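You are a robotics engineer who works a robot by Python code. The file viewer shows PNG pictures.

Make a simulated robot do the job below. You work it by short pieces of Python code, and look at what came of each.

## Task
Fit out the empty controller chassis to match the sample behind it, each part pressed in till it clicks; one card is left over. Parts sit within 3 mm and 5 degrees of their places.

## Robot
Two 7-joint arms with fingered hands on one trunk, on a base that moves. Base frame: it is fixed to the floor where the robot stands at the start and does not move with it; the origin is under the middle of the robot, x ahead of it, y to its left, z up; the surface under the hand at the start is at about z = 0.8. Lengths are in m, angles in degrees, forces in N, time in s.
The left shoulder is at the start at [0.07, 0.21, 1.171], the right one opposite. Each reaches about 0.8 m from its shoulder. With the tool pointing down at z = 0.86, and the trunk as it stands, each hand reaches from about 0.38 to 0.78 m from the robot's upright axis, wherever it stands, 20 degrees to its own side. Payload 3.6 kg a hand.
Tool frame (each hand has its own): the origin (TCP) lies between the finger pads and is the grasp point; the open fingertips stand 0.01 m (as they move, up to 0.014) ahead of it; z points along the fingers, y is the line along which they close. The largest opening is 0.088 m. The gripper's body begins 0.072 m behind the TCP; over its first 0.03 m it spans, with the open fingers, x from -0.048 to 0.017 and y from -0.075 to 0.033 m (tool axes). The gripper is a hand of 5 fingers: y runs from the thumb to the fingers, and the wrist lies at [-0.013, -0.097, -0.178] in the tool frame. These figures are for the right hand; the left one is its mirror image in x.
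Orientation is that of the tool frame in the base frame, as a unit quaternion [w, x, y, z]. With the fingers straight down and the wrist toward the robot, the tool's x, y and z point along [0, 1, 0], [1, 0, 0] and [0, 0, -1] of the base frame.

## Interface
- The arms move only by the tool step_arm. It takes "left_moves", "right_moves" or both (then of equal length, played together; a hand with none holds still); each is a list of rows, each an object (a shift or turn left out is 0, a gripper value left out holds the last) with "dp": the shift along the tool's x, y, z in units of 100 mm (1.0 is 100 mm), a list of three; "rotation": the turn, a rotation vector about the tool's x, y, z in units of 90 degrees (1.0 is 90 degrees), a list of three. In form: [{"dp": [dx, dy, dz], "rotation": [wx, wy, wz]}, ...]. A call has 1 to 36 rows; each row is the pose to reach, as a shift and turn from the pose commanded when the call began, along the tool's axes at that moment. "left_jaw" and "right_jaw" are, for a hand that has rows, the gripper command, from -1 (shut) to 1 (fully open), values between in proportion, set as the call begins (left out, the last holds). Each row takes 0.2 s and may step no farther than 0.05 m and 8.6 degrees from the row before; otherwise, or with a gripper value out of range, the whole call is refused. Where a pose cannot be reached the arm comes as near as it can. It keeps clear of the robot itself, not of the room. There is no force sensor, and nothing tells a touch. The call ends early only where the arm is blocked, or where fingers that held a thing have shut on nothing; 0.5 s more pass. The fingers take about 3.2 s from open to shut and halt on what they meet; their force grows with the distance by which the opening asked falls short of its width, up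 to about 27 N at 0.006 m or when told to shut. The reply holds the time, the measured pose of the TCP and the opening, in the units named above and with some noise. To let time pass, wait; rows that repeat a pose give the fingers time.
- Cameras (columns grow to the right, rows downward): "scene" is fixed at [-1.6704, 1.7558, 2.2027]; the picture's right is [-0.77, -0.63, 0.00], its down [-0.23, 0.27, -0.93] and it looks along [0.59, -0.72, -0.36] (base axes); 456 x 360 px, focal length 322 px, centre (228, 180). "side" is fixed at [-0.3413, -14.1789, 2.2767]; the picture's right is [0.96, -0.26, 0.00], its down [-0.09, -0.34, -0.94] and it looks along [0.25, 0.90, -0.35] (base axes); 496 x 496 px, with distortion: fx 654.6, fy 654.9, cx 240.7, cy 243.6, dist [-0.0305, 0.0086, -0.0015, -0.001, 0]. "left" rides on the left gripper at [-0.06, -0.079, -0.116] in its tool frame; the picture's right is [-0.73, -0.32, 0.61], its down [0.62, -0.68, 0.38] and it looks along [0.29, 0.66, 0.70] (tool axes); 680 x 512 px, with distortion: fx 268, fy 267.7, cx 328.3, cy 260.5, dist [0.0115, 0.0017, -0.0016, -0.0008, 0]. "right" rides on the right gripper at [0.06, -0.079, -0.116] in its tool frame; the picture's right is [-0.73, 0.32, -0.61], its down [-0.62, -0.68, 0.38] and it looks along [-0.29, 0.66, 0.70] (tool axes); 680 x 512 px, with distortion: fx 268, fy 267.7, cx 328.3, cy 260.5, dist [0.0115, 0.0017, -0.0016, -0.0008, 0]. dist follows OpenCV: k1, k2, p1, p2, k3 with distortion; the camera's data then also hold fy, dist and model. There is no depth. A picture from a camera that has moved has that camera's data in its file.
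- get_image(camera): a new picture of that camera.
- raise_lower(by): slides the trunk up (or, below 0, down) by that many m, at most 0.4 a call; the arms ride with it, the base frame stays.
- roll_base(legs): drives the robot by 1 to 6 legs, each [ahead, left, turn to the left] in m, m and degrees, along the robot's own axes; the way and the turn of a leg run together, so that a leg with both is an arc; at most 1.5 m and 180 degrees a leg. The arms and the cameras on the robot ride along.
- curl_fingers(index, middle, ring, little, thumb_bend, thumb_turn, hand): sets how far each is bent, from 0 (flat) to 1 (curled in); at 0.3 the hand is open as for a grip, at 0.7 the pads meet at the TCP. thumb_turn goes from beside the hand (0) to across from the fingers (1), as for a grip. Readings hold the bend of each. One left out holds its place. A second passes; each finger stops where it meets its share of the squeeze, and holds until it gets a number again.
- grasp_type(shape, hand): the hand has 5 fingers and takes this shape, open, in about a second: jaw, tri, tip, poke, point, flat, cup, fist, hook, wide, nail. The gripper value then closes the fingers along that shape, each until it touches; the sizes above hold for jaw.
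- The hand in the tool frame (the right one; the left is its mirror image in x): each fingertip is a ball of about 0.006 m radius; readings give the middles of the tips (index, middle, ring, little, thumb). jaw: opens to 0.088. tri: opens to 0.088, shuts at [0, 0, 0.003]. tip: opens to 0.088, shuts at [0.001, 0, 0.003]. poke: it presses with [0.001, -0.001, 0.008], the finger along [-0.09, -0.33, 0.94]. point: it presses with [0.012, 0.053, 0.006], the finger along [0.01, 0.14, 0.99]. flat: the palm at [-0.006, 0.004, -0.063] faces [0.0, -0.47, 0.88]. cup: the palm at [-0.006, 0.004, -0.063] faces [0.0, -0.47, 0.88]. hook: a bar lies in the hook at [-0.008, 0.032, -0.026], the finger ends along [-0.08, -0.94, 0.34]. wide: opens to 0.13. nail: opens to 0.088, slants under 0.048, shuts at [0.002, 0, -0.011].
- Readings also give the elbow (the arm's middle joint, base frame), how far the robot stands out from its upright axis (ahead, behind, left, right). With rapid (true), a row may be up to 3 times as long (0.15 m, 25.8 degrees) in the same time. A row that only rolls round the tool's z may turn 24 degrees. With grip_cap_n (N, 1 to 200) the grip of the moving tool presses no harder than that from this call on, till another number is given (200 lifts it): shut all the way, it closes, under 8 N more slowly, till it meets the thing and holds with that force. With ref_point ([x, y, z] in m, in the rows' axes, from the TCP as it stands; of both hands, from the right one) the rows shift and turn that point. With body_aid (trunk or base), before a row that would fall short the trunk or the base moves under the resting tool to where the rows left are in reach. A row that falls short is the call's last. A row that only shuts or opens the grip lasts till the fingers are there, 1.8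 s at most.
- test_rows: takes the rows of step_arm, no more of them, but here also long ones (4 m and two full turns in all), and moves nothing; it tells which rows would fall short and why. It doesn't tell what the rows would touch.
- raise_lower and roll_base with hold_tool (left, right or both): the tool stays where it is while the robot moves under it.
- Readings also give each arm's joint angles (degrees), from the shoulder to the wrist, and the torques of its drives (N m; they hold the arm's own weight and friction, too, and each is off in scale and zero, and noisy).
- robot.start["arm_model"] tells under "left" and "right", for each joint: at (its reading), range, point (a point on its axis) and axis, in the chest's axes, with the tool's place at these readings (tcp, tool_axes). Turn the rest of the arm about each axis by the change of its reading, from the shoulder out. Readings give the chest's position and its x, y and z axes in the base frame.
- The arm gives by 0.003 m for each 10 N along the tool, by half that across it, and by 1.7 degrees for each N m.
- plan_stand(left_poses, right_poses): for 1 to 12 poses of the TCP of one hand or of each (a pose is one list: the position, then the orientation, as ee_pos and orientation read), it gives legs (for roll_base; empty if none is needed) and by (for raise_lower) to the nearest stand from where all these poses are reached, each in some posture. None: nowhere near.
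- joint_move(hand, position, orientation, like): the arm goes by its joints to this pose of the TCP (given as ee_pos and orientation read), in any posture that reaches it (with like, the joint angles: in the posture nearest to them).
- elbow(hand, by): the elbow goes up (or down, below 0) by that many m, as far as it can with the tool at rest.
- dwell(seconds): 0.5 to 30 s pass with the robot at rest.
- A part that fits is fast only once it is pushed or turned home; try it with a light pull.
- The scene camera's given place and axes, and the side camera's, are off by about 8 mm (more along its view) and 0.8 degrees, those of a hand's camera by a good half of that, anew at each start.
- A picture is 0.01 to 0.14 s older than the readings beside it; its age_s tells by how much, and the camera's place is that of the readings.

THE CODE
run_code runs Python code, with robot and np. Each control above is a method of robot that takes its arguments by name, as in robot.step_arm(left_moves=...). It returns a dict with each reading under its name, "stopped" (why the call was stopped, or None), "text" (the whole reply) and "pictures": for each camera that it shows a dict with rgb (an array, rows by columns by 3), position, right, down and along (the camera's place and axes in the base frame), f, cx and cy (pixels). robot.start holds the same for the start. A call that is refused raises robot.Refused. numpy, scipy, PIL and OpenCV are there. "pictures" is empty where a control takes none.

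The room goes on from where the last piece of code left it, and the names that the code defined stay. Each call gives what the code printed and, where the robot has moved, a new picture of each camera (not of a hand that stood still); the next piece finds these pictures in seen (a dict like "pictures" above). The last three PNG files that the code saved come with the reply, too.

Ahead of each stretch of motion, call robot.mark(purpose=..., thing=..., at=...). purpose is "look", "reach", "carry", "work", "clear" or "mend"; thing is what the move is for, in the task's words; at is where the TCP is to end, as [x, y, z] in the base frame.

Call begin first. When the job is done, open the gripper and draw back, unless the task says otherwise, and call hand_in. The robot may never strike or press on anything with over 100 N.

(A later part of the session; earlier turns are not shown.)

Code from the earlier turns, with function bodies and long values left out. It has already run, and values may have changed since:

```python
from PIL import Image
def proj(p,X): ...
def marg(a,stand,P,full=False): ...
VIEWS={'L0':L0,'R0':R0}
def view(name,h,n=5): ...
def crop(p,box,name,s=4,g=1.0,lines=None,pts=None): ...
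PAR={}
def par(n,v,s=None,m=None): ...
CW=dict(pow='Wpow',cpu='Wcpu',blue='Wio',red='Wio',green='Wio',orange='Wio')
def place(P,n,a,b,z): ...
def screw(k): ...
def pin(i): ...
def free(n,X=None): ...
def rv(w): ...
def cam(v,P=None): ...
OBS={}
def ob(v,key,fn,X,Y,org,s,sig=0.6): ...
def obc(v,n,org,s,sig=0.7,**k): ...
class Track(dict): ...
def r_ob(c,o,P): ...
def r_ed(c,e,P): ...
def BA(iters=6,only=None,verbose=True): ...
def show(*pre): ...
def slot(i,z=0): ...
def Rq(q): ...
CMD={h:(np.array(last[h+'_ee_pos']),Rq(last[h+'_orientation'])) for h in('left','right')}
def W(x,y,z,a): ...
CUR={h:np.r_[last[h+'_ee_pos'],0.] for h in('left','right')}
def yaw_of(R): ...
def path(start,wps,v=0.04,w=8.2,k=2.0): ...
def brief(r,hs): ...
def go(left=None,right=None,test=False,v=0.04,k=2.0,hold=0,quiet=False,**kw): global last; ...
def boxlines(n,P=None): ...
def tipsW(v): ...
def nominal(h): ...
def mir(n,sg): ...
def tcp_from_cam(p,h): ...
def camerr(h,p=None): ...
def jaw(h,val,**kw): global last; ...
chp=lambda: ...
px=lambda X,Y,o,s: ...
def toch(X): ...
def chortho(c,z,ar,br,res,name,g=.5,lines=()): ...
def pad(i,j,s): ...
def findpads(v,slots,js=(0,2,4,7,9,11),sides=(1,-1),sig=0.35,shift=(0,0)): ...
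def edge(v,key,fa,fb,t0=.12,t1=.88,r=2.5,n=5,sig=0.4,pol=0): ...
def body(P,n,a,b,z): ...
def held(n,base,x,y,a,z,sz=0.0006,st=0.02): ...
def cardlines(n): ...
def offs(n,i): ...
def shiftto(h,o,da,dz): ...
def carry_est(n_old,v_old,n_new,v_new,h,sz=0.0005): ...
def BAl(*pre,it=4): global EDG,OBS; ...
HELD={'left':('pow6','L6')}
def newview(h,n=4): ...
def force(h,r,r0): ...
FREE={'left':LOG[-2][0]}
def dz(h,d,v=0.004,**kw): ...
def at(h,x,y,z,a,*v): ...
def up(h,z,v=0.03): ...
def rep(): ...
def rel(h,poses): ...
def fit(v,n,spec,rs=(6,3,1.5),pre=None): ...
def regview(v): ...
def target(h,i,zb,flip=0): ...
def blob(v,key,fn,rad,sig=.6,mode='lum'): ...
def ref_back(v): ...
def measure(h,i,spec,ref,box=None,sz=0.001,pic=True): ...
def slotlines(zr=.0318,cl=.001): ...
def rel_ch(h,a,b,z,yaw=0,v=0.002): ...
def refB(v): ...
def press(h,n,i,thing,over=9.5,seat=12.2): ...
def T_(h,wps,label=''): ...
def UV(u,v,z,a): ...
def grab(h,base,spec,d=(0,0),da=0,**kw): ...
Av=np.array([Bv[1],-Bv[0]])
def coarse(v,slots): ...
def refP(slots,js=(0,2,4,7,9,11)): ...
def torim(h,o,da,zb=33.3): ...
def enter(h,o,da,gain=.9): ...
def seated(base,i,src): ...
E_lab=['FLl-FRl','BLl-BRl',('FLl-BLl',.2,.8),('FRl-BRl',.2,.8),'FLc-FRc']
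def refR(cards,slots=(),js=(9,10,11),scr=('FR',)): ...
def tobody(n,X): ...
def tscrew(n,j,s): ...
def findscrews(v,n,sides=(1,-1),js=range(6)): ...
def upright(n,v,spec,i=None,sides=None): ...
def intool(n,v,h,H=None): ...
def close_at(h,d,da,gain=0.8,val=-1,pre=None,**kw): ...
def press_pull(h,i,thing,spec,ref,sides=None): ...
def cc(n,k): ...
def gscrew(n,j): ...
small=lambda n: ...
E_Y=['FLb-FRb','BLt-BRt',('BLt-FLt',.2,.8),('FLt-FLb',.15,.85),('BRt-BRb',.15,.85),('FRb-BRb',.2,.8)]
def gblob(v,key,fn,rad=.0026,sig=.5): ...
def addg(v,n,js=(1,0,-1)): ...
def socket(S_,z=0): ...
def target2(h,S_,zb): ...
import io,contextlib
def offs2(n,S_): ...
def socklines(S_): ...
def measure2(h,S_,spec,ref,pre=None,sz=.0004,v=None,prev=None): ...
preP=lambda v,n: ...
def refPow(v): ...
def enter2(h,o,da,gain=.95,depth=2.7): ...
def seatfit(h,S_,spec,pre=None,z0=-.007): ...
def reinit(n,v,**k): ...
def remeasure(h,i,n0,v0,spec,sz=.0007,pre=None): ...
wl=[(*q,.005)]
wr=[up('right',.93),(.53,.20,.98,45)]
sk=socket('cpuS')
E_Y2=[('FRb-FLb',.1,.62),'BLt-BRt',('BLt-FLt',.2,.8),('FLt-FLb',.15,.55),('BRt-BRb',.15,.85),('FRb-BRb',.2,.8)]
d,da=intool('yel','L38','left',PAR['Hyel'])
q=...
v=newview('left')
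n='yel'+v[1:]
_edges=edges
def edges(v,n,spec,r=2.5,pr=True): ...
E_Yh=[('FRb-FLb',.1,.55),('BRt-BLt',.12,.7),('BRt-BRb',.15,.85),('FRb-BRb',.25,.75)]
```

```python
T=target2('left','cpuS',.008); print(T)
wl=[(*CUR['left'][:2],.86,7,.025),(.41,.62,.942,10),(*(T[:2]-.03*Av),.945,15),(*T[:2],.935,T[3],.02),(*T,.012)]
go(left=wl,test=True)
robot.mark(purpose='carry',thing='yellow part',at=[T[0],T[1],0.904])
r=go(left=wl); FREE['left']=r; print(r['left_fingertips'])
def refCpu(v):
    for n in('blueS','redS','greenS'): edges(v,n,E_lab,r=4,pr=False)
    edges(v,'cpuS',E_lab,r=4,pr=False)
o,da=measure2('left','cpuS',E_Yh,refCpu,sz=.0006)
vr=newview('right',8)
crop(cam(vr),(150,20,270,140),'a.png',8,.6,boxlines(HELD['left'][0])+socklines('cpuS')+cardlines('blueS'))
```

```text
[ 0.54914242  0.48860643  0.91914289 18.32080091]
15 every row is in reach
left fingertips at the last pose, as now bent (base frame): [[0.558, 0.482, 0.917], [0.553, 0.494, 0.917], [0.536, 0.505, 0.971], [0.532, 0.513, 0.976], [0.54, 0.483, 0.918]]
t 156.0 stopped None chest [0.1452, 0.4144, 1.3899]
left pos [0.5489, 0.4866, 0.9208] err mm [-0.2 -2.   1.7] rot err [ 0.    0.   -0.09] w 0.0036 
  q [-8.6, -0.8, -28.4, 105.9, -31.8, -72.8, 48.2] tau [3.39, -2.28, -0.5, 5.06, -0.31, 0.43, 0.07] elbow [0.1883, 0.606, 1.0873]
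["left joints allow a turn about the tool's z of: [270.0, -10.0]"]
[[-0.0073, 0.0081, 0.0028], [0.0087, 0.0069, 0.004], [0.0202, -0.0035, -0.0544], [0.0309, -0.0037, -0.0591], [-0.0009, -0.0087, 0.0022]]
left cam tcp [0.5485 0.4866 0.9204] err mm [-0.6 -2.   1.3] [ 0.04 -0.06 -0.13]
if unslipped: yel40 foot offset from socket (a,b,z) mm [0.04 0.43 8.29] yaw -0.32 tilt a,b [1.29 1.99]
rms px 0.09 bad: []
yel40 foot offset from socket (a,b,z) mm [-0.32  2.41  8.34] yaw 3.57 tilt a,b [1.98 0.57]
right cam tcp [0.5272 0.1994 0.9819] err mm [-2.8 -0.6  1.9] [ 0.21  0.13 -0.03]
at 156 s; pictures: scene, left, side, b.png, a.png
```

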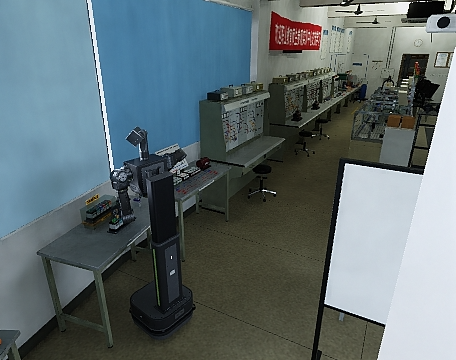

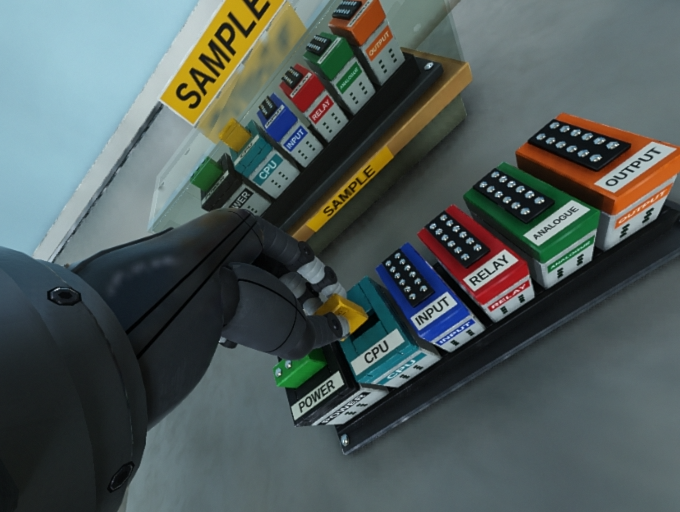

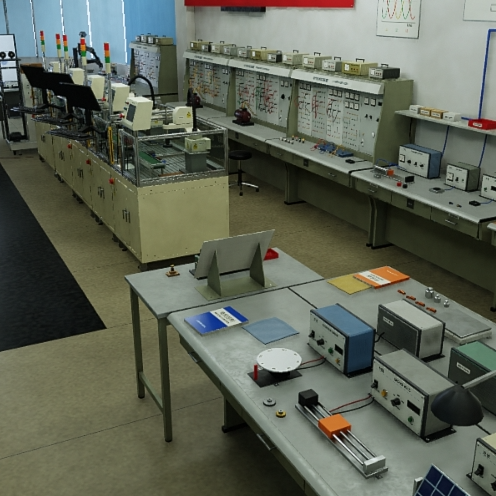

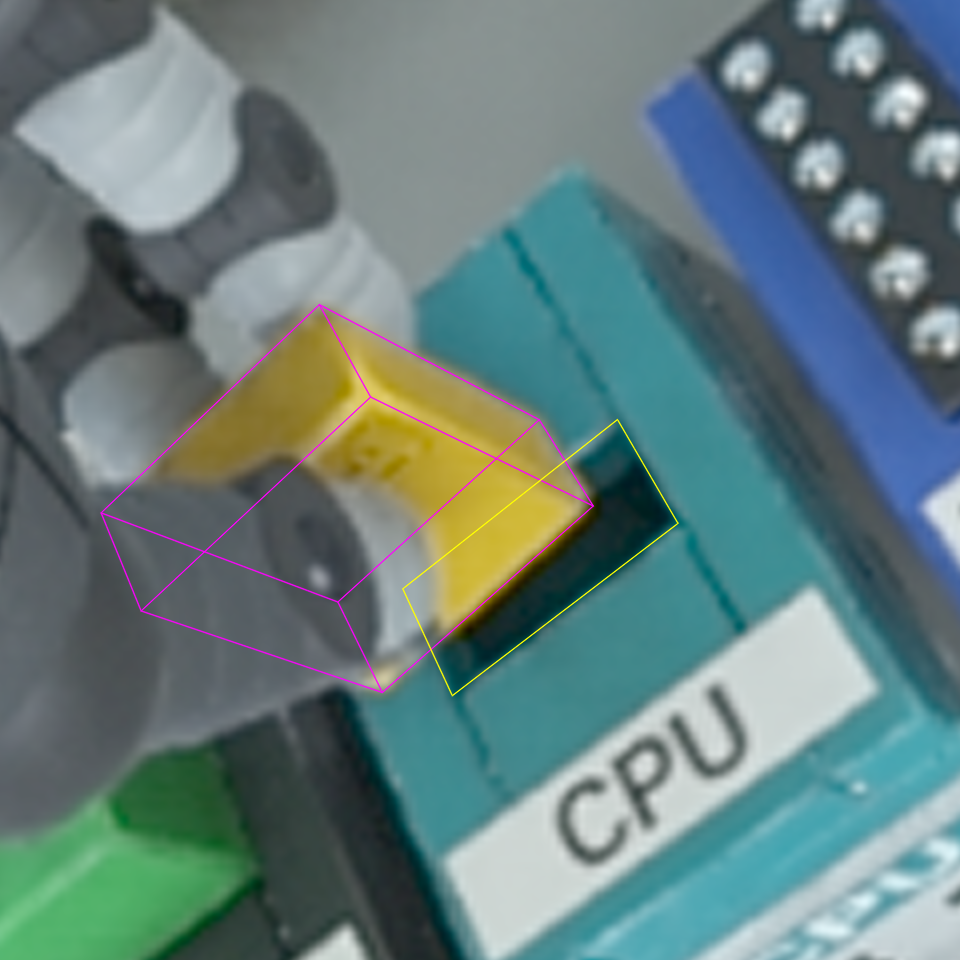

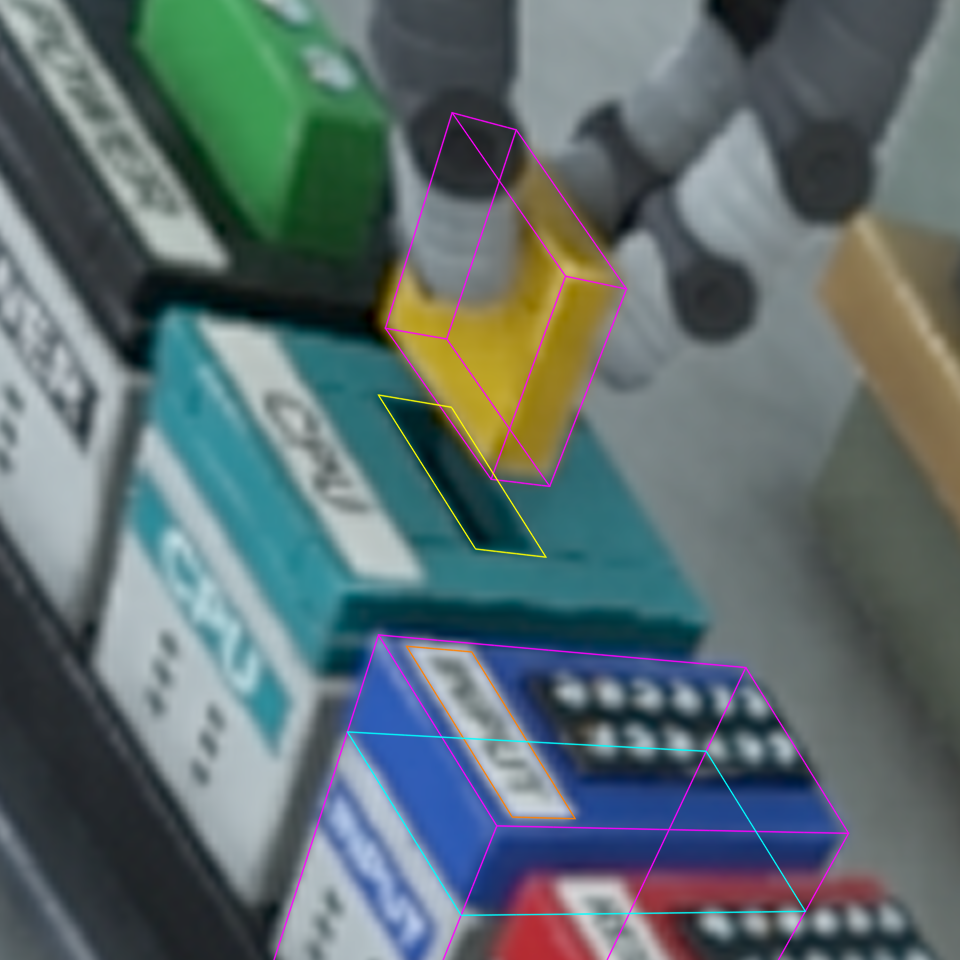

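```python
def refRall(v):
    for n in('powS','cpuS','blueS','redS','greenS','orangeS'): edges(v,n,['FLl-FRl','BLl-BRl','FLc-FRc'],r=2.5,pr=False)
    edges(v,'orangeS',['FRc-BRc',('BRc-BRb',.1,.5)],r=2.5,pr=False)
    for n in('cpuS','blueS','redS'): edges(v,n,[('FLl-BLl',.25,.75),('FRl-BRl',.25,.75)],r=2,pr=False)
    for k in('FL','FR','BR'): blob(v,'s'+k,screw(k),.0035,.8)
E_Yr=['FLb-FRb',('BRt-BRb',.15,.85),('FRb-BRb',.25,.75),('BRt-BLt',.12,.6)]
def both(vr,specL=E_Yh,specR=E_Yr):
    n,v=HELD['left']
    with contextlib.redirect_stdout(io.StringIO()):
        for it in range(3): refRall(vr); BAl(vr)
        for r_ in(2.5,1.5): edges(vr,n,specR,r=r_,pr=False); edges(v,n,specL,r=r_,pr=False); BAl(v,vr,n)
    Image.fromarray(np.hstack([crop(cam(v),(305,270,395,360),None,8,.5,boxlines(n)+socklines('cpuS')),crop(cam(vr),(165,20,255,110),None,8,.6,boxlines(n)+socklines('cpuS'))])).save('b.png')
    return offs2(n,'cpuS')
o,da=both(vr)
r=torim('left',o,da*.8,zb=2.6); print(r['left_fingertips'])
measure2('left','cpuS',E_Yh,refCpu,sz=.0005); o,da=both(newview('right',6))
```

```text
yel40 foot offset from socket (a,b,z) mm [-0.68  2.16  9.04] yaw 3.12 tilt a,b [1.46 0.89]
t 157.0 stopped None chest [0.1453, 0.4144, 1.3899]
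left pos [0.5485, 0.4847, 0.9137] err mm [-2.  -2.1  1. ] rot err [ 0.23  0.11 -0.23] w 0.0036 
  q [-8.2, 0.1, -28.6, 104.7, -30.3, -71.1, 46.9] tau [4.52, -2.53, -0.54, 5.05, -0.29, 0.44, 0.07] elbow [0.1948, 0.6124, 1.0818]
["left joints allow a turn about the tool's z of: [260.0, -10.0]"]
[[-0.0073, 0.0081, 0.0028], [0.0087, 0.0069, 0.004], [0.0202, -0.0035, -0.0544], [0.0309, -0.0037, -0.0591], [-0.0009, -0.0087, 0.0022]]
left cam tcp [0.5506 0.4854 0.9129] err mm [ 0.  -1.4  0.1] [ 0.06  0.03 -0.06]
if unslipped: yel41 foot offset from socket (a,b,z) mm [0.4  0.63 2.25] yaw 0.64 tilt a,b [1.56 0.77]
rms px 0.09 bad: []
yel41 foot offset from socket (a,b,z) mm [0.35 0.48 2.28] yaw 1.61 tilt a,b [1.67 0.62]
right cam tcp [0.5272 0.1995 0.9819] err mm [-2.8 -0.5  1.9] [ 0.21  0.13 -0.02]
yel41 foot offset from socket (a,b,z) mm [0.31 0.46 2.15] yaw 1.26 tilt a,b [1.75 1.15]
at 157 s; pictures: scene, left, side, b.png
```

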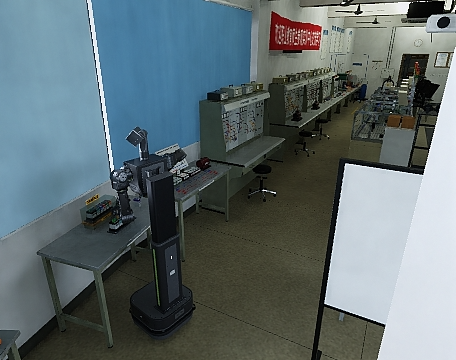

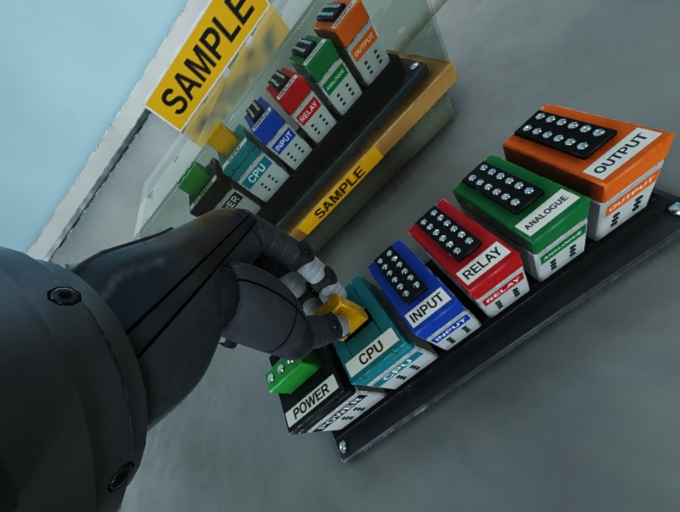

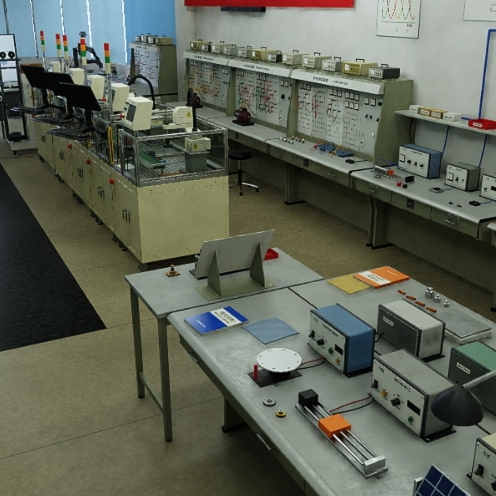

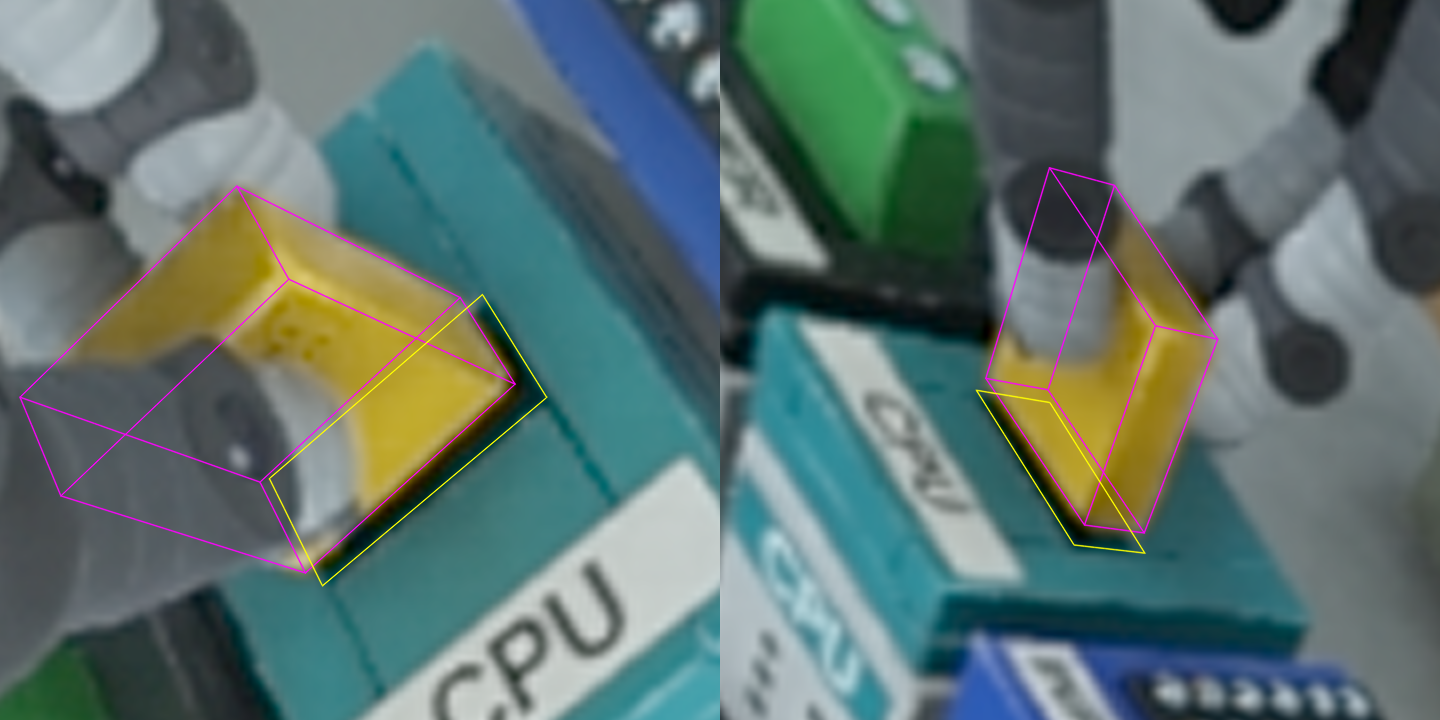

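```python
F=enter2('left',o,da)
E_Yin=[('BRt-BLt',.12,.7),('BRt-BRb',.12,.62)]; E_Yrin=[('BRt-BRb',.12,.62),('BRt-BLt',.12,.6)]
measure2('left','cpuS',E_Yin,refCpu,sz=.0005); o,da=both(newview('right',6),E_Yin,E_Yrin)
```

```text
t 158.5 stopped None chest [0.1449, 0.4144, 1.39]
left pos [0.5487, 0.4844, 0.9097] err mm [-1.7 -1.9  1.8] rot err [ 0.16  0.02 -0.12] w 0.0039 
  q [-8.1, 0.4, -28.8, 103.9, -29.8, -70.0, 46.6] tau [3.14, -2.42, -0.42, 3.91, -0.21, -0.02, 0.0] elbow [0.1953, 0.6135, 1.0787]
["left joints allow a turn about the tool's z of: [260.0, -10.0]"]
[[-0.0073, 0.0081, 0.0028], [0.0113, 0.0073, 0.0039], [0.0009, -0.0094, 0.0021]]
force on hand N [ 1.4 -0.7  2.2]
left cam tcp [0.5492 0.4847 0.9087] err mm [-1.2 -1.6  0.9] [ 0.16  0.18 -0.16]
if unslipped: yel42 foot offset from socket (a,b,z) mm [-0.53 -0.75 -2.33] yaw 0.16 tilt a,b [1.84 1.04]
rms px 0.09 bad: []
yel42 foot offset from socket (a,b,z) mm [ 0.85  0.09 -2.33] yaw -1.27 tilt a,b [-0.3   0.33]
right cam tcp [0.527  0.1993 0.9818] err mm [-3.  -0.7  1.8] [ 0.22  0.13 -0.04]
yel42 foot offset from socket (a,b,z) mm [-0.16 -0.59 -2.14] yaw -3.34 tilt a,b [1.43 1.84]
at 159 s; pictures: scene, left, side, b.png
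```

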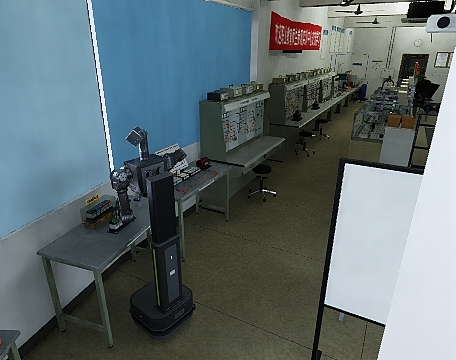

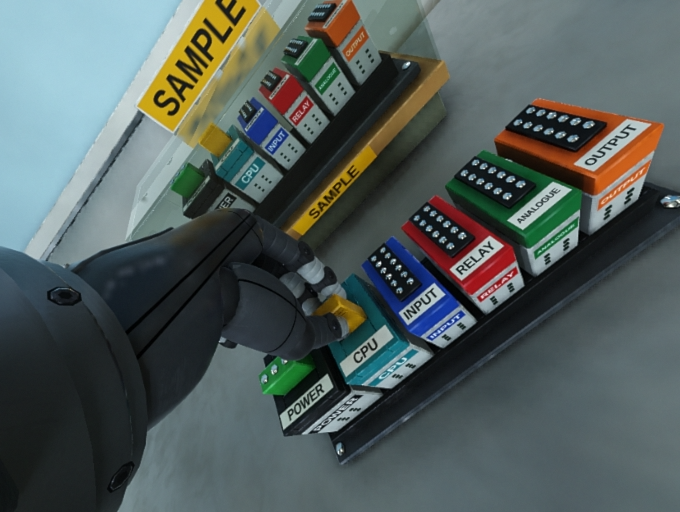

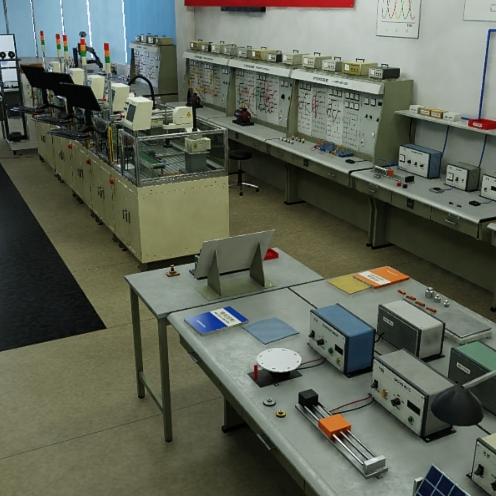

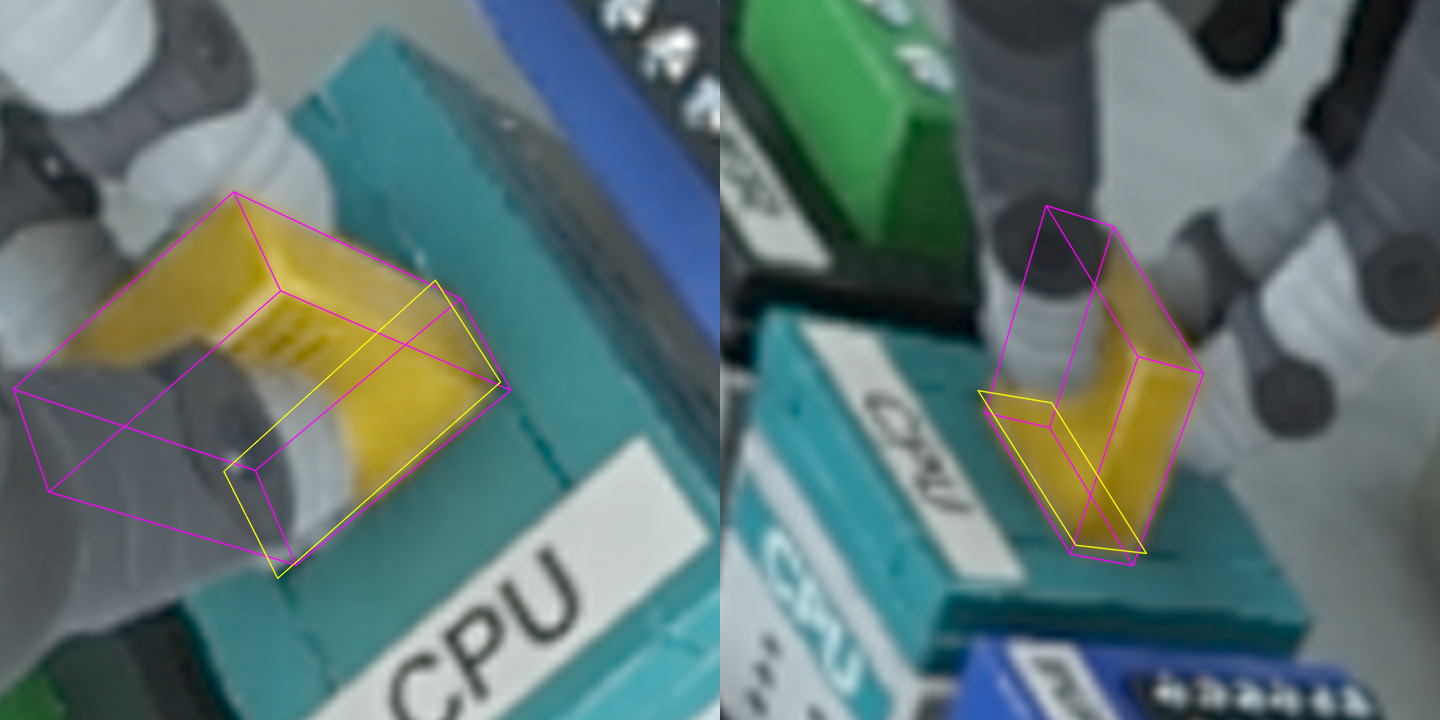

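```python
robot.mark(purpose='work',thing='yellow part',at=[0.548,0.485,0.903])
print(CMD['left'])
r=go(left=[rel_ch('left',-.3,0,-4,+1.5,.003),rel_ch('left',-.3,0,-12,+1.5,.003)],k=1.0)
force('left',r,FREE['left'])
print(r['text'][:1500])
```

```text
(array([0.5503888 , 0.48629588, 0.90785437]), Rotation.from_matrix(array([[-0.25579437,  0.96673121,  0.        ],
                            [ 0.96673121,  0.25579437,  0.        ],
                            [ 0.        ,  0.        , -1.        ]])))
t 160.3 stopped None chest [0.1434, 0.4173, 1.39]
left pos [0.5483, 0.4842, 0.9012] err mm [-1.8 -2.   5.3] rot err [ 0.28 -0.21 -0.22] w 0.0034 
  q [-8.1, -0.3, -28.5, 101.9, -31.2, -69.0, 48.4] tau [-0.7, -2.33, -1.81, 0.51, 1.02, -0.06, 0.01] elbow [0.196, 0.612, 1.0812]
["left joints allow a turn about the tool's z of: [260.0, -10.0]"]
force on hand N [ 0.4  3.5 12.8]
time_s: 160.3
left_ee_pos: [0.5483, 0.4842, 0.9012]
left_orientation: [0.0, 0.601, 0.799, 0.003]
left_width: 0.0034
left_shape: tri
left_bend: [0.69, 0.69, 1.0, 1.0, 0.67, 1.0]
left_fingertips: [[-0.0074, 0.0074, 0.0033], [0.0046, 0.0063, 0.0028], [0.0202, -0.0035, -0.0544], [0.0309, -0.0037, -0.0591], [-0.0004, -0.0091, 0.0024]]
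left_joint angles: [-8.1, -0.3, -28.5, 101.9, -31.2, -69.0, 48.4]
left_joint torques: [-0.7, -2.33, -1.81, 0.51, 1.02, -0.06, 0.01]
left_elbow: [0.196, 0.612, 1.0812]
right_ee_pos: [0.5271, 0.2007, 0.9813]
right_orientation: [0.0, 0.383, 0.924, 0.002]
right_width: 0.086
right_shape: tri
right_bend: [0.3, 0.3, 0.95, 0.96, 0.3, 0.97]
right_fingertips: [[0.0074, 0.0498, 0.0023], [-0.0083, 0.0509, 0.0025], [-0.0207, -0.0052, -0.0461], [-0.0298, -0.008, -0.0524], [0.0002, -0.051, 0.0012]]
right_joint angles: [81.2, 65.6, -129.2, 118.5, 23.5, -20.2, 49.8]
right_joint torques: [9.61, 0.78, 4.88, 1.8, -0.09, 0.4, -0.14]
right_elbow: [0.3499, -0.0656, 1.3457]
left joints allow a turn about the tool's z of: [260.0, -10.0]
trunk travel left (down, up): [-0.927, 0.013]
robot x, y, heading: [0.1412, 0.4208, -0.4]
stands out: [0.445, 0.267, 0.271, 0.556]
chest position: [0.1434, 0.4173, 1.39]
chest axes: [[1.0, -0.0094, 0.0], [0.0094, 1.0, 0.0005], [0.0, -0.0005, 1.0]]
at 160 s; pictures: scene, left, side
```

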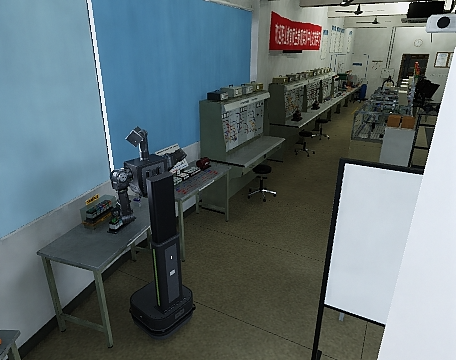

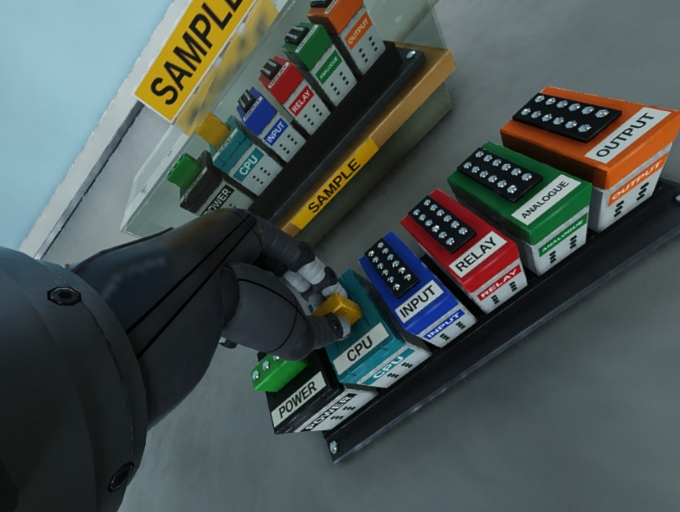

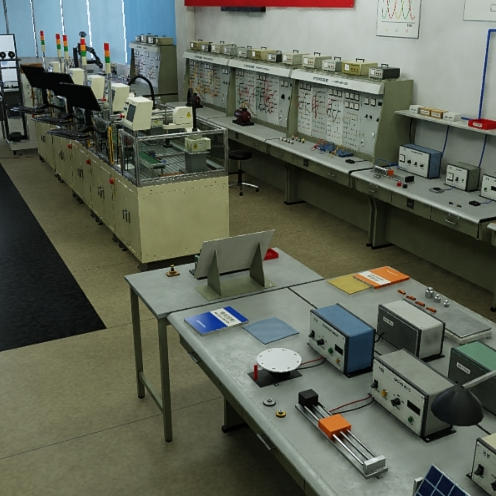

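```python
import inspect
try:
    print(measure2('left','cpuS',E_Yin,refCpu,sz=.002))
except Exception as e:
    print('err',e)
try:
    print(both(newview('right',6),E_Yin,E_Yrin))
except Exception as e:
    print('err',e)
```

```text
left cam tcp [0.5494 0.4845 0.9007] err mm [-0.7 -1.6  4.8] [ 0.19 -0.08 -0.22]
if unslipped: yel43 foot offset from socket (a,b,z) mm [ 0.16  0.48 -9.51] yaw -1.86 tilt a,b [1.18 1.85]
rms px 0.09 bad: []
yel43 foot offset from socket (a,b,z) mm [ 1.09  0.17 -9.48] yaw -1.27 tilt a,b [-0.18  0.56]
(array([ 0.00108622,  0.00016593, -0.00948267]), np.float64(-1.2672643676113784))
right cam tcp [0.5272 0.2004 0.9828] err mm [-2.8  0.4  2.8] [ 0.21 -0.1  -0.01]
yel43 foot offset from socket (a,b,z) mm [-0.35 -0.67 -8.46] yaw -3.48 tilt a,b [1.13 1.6 ]
(array([-0.00034783, -0.00067309, -0.00846421]), np.float64(-3.483557203174221))
at 160 s; pictures: b.png
```

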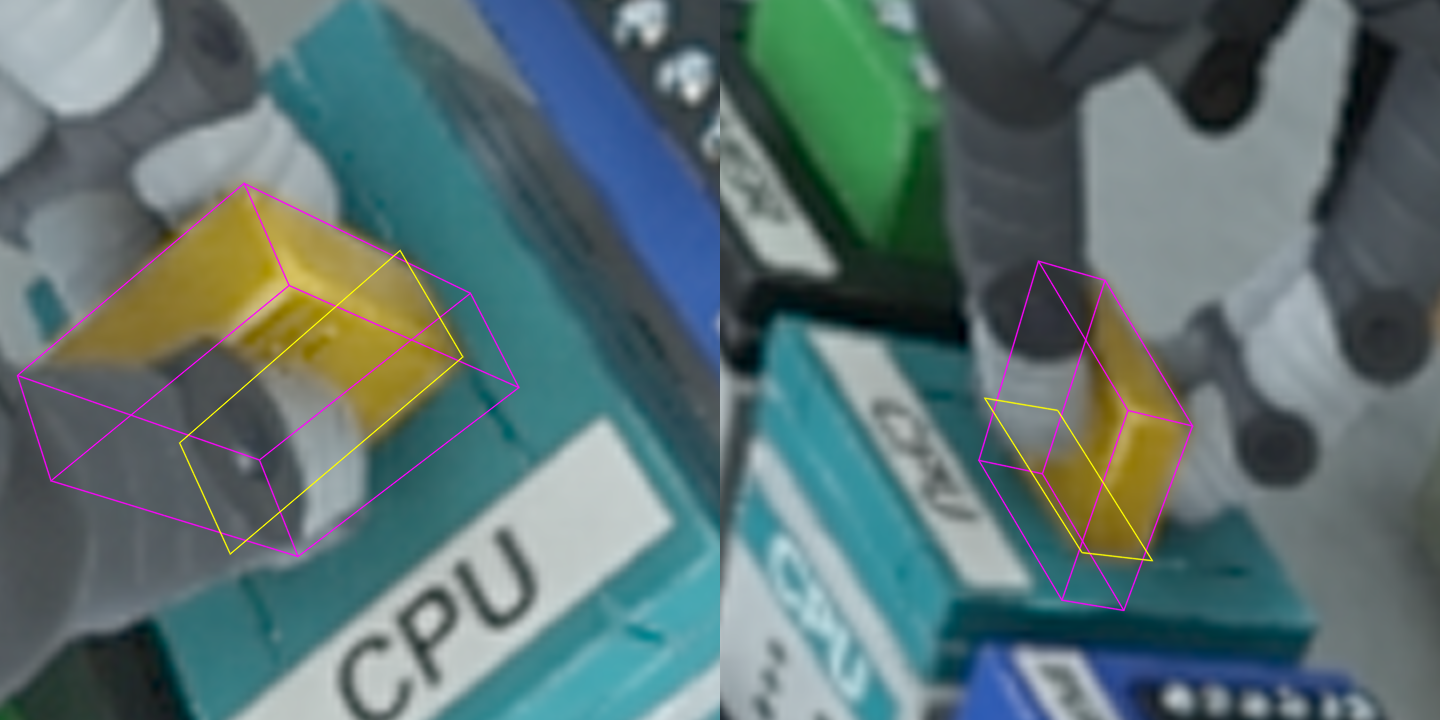

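```python
print(socket('cpuS'))
robot.mark(purpose='work',thing='yellow part',at=[0.548,0.485,0.904])
r=dz('left',0.0085,v=0.003)
force('left',r,FREE['left'])
print(r['left_fingertips'])
print(measure2('left','cpuS',E_Yin,refCpu,sz=.002))
print(both(newview('right',6),E_Yin,E_Yrin))
```

```text
[0.54772636 0.4851659  0.88876639]
t 161.4 stopped None chest [0.1438, 0.4152, 1.3903]
left pos [0.5492, 0.4848, 0.9039] err mm [-0.9 -1.4 -0.5] rot err [ 0.46  0.23 -0.31] w 0.003 
  q [-8.4, -0.3, -28.5, 102.7, -31.2, -69.7, 48.0] tau [5.5, -5.42, -2.29, 6.66, 0.07, 0.95, 0.11] elbow [0.1926, 0.6131, 1.084]
["left joints allow a turn about the tool's z of: [260.0, -10.0]"]
  tips [[-0.0069, 0.0083, 0.0024], [0.0034, 0.0073, 0.0041], [-0.0008, -0.0088, 0.0024]]
force on hand N [ 1.4  3.6 -4.8]
force on hand N [ 1.4  3.6 -4.8]
[[-0.0069, 0.0083, 0.0024], [0.0034, 0.0073, 0.0041], [0.0202, -0.0035, -0.0544], [0.0309, -0.0037, -0.0591], [-0.0008, -0.0088, 0.0024]]
left cam tcp [0.5489 0.4864 0.9034] err mm [-1.2  0.2 -0.9] [ 0.34  0.23 -0.19]
if unslipped: yel44 foot offset from socket (a,b,z) mm [-0.87 -0.4  -6.76] yaw -3.5 tilt a,b [1.4  1.39]
rms px 0.1 bad: []
yel44 foot offset from socket (a,b,z) mm [-0.9  -0.86 -6.77] yaw -2.2 tilt a,b [-0.17  0.62]
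(array([-0.00089943, -0.00085902, -0.00676577]), np.float64(-2.2000097344541456))
right cam tcp [0.5271 0.1989 0.9823] err mm [-2.9 -1.1  2.3] [ 0.26  0.14 -0.05]
yel44 foot offset from socket (a,b,z) mm [-0.24 -0.65 -8.05] yaw -3.79 tilt a,b [0.43 1.29]
(array([-0.00024052, -0.00065351, -0.0080482 ]), np.float64(-3.786802823844672))
at 161 s; pictures: scene, side, b.png
```

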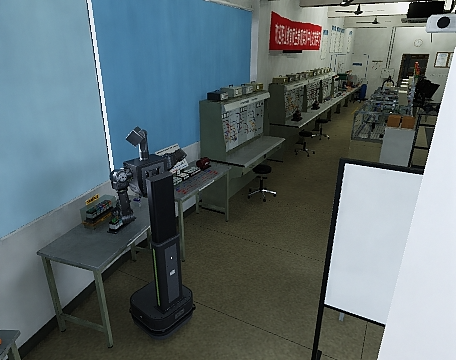

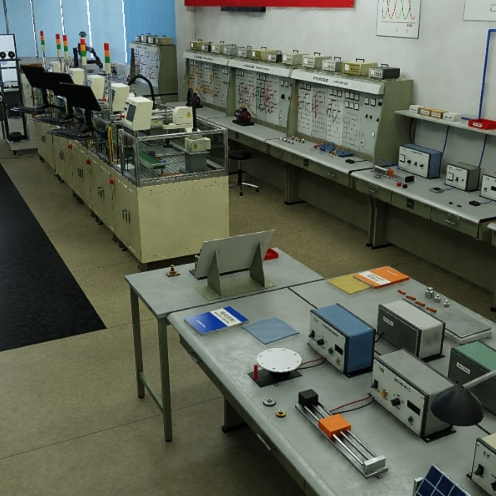

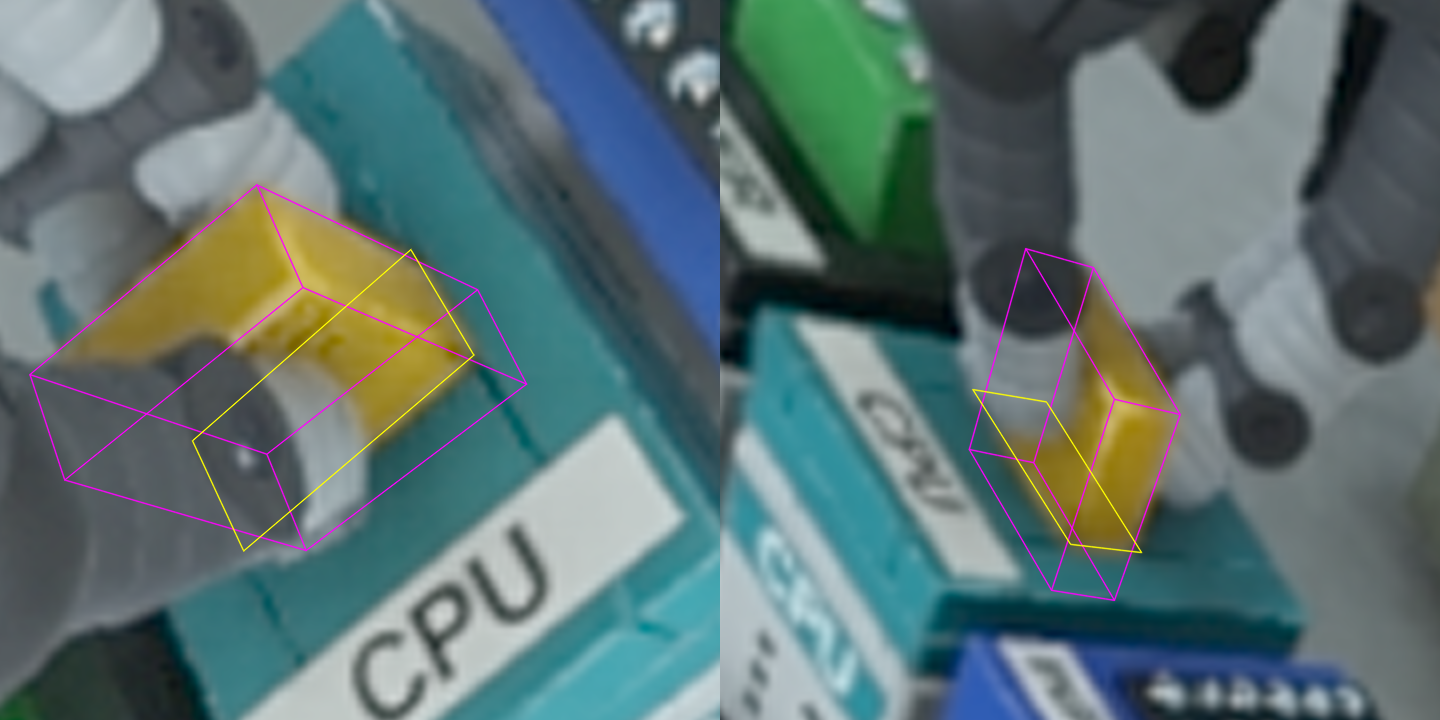

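```python
try:
    print(seatfit('left','cpuS',E_Yin))
except Exception as e:
    print('err',e)
```

```text
yel44 foot offset from socket (a,b,z) mm [ 0.1  -0.06 -8.16] yaw -0.7 tilt a,b [-0.01 -0.  ]
(array([ 9.62502980e-05, -5.80067113e-05, -8.15979174e-03]), np.float64(-0.7028440287943055))
at 161 s; pictures: b.png
```

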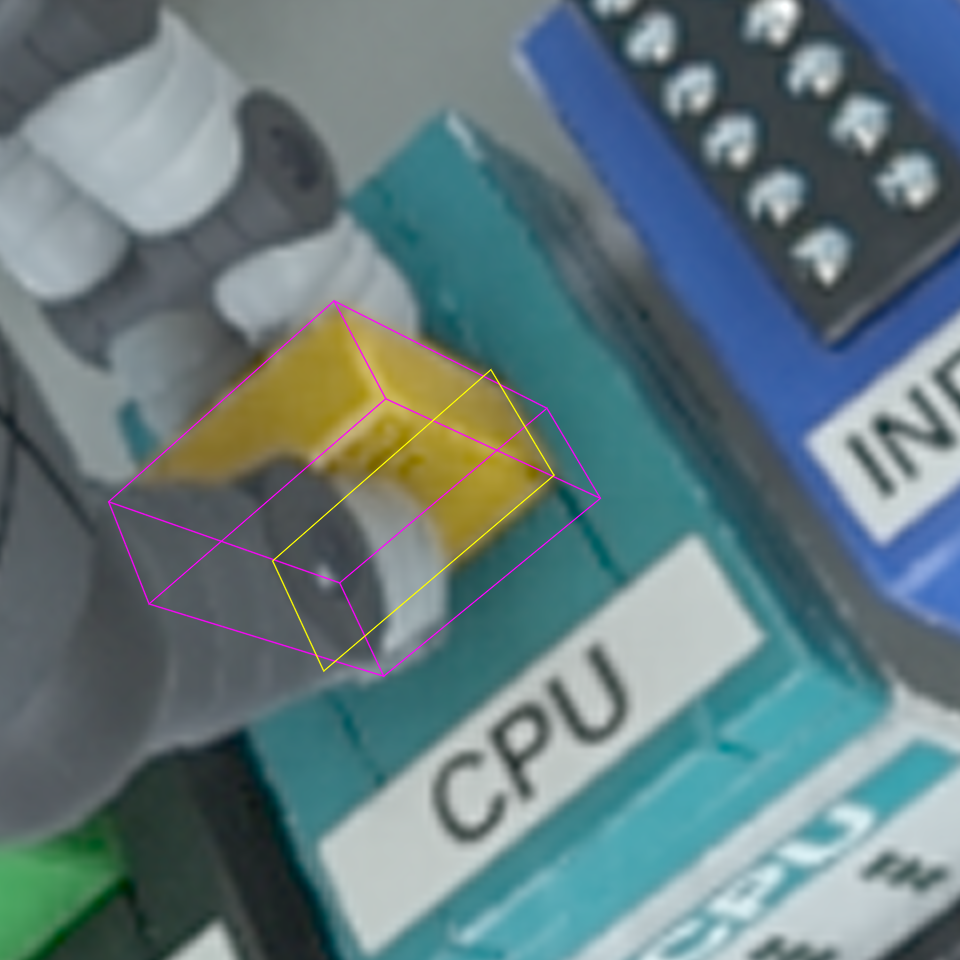

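```python
r=dz('left',0.0015,v=0.003)
print(measure2('left','cpuS',E_Yin,refCpu,sz=.002))
print(seatfit('left','cpuS',E_Yin))
print(both(newview('right',6),E_Yin,E_Yrin))
```

```text
t 161.8 stopped None chest [0.1438, 0.4151, 1.3904]
left pos [0.5495, 0.4862, 0.903] err mm [-0.6  0.  -2.9] rot err [ 0.44  0.39 -0.31] w 0.0029 
  q [-8.3, -0.3, -28.5, 102.8, -31.1, -69.8, 47.8] tau [7.12, -4.6, -1.53, 8.26, -0.35, 1.1, 0.11] elbow [0.1926, 0.6131, 1.084]
["left joints allow a turn about the tool's z of: [260.0, -10.0]"]
  tips [[-0.0069, 0.0083, 0.0024], [0.0046, 0.0068, 0.0041], [-0.0008, -0.0088, 0.0024]]
force on hand N [ 1.1  1.9 -8.8]
left cam tcp [0.5494 0.4852 0.905 ] err mm [-0.7 -1.  -0.9] [ 0.25  0.27 -0.28]
if unslipped: yel45 foot offset from socket (a,b,z) mm [ 0.27 -0.19 -7.57] yaw -0.75 tilt a,b [0.07 0.02]
rms px 0.09 bad: []
yel45 foot offset from socket (a,b,z) mm [-0.04 -0.34 -7.58] yaw -2.07 tilt a,b [-0.01 -0.38]
(array([-3.66576768e-05, -3.37322493e-04, -7.58315207e-03]), np.float64(-2.0666155621765743))
yel45 foot offset from socket (a,b,z) mm [ 0.2  -0.26 -7.96] yaw -0.94 tilt a,b [ 0.02 -0.06]
(array([ 0.00020282, -0.00025928, -0.00795751]), np.float64(-0.9371040498936837))
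right cam tcp [0.5268 0.1988 0.9823] err mm [-3.2 -1.2  2.3] [ 0.27  0.14 -0.05]
yel45 foot offset from socket (a,b,z) mm [ 0.02 -0.3  -7.83] yaw -1.71 tilt a,b [ 0.01 -0.05]
(array([ 2.42146978e-05, -2.97473567e-04, -7.83055557e-03]), np.float64(-1.7107249669538203))
at 162 s; pictures: scene, side, b.png
```

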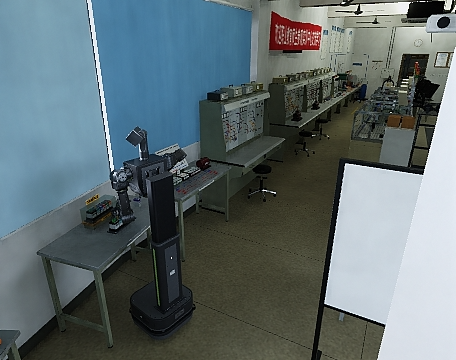

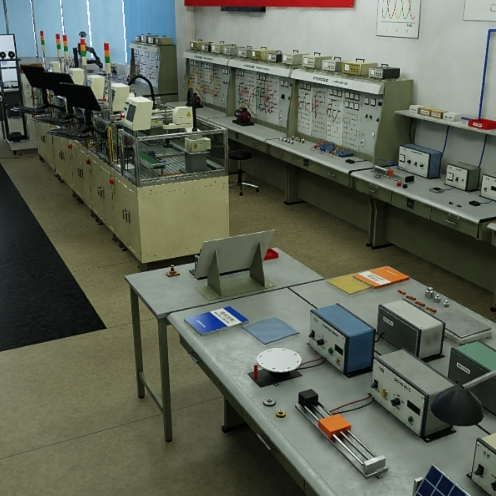

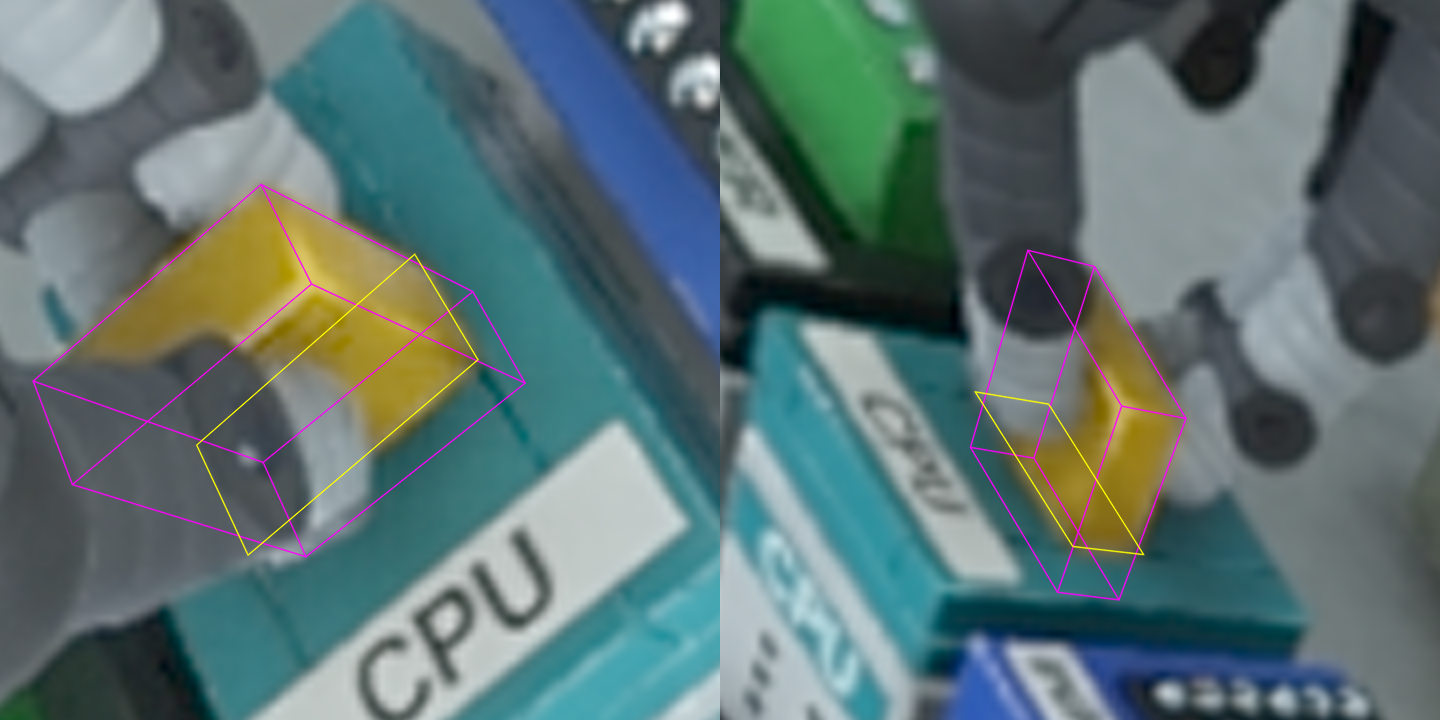

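```python
t=go(left=[up('left',.94),(0.50,0.70,0.98,0)],test=True)
```

```text
9 every row is in reach
left fingertips at the last pose, as now bent (base frame): [[0.507, 0.691, 0.978], [0.506, 0.703, 0.977], [0.495, 0.719, 1.036], [0.495, 0.729, 1.04], [0.49, 0.697, 0.979]]
at 162 s; pictures: scene, side
```

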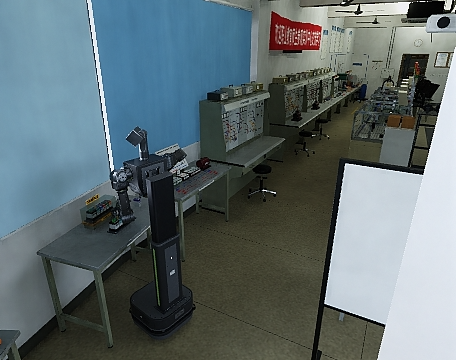

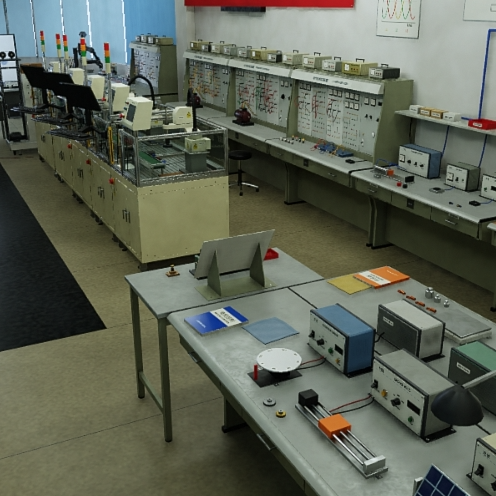

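```python
robot.mark(purpose='clear',thing='yellow part',at=[0.50,0.70,0.98])
r=jaw('left',-0.15)
r=go(left=[up('left',.945),(0.50,0.70,0.98,0)],left_jaw=1,grip_cap_n=200)
vr=newview('right',6); vl=newview('left',6)
Image.fromarray(cam(vr)['rgb'].astype(np.uint8)).save('r.png')
crop(cam(vr),(130,0,430,260),'a.png',4,.6)
```

```text
t 163.9 stopped None chest [0.143, 0.4154, 1.3897]
left pos [0.5487, 0.4843, 0.9066] err mm [-1.4 -1.9  0.7] rot err [ 0.46  0.23 -0.31] w 0.0382 
  q [-8.2, -0.4, -28.5, 103.2, -31.0, -70.1, 47.6] tau [4.14, -2.75, -0.56, 5.19, -0.3, 0.37, 0.04] elbow [0.1947, 0.6114, 1.085]
["left joints allow a turn about the tool's z of: [260.0, -10.0]"]
  tips [[-0.0077, 0.0246, 0.0031], [0.0074, 0.0251, 0.0032], [0.021, -0.0043, -0.0475], [0.0305, -0.0068, -0.0528], [-0.0002, -0.0262, 0.0017]] [0.53, 0.53, 0.95, 0.97, 0.53, 1.0]
t 166.9 stopped None chest [0.1425, 0.4158, 1.3909]
left pos [0.4986, 0.6948, 0.9806] err mm [-1.4 -5.2  0.6] rot err [0. 0. 0.] w 0.0816 
  q [-27.7, 35.6, -0.3, 129.2, 15.9, -61.3, 25.6] tau [1.83, 4.75, 2.58, 4.31, -0.24, 0.42, 0.05] elbow [0.126, 0.8054, 1.156]
["left joints allow a turn about the tool's z of: [260.0, -50.0]"]
right cam tcp [0.527  0.2    0.9813] err mm [-3.  -0.   1.3] [ 0.24  0.15 -0.04]
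left cam tcp [0.4989 0.6949 0.9798] err mm [-1.1 -5.1 -0.2] [-0.15  0.02 -0.04]
at 174 s; pictures: scene, left, side, r.png, a.png
```

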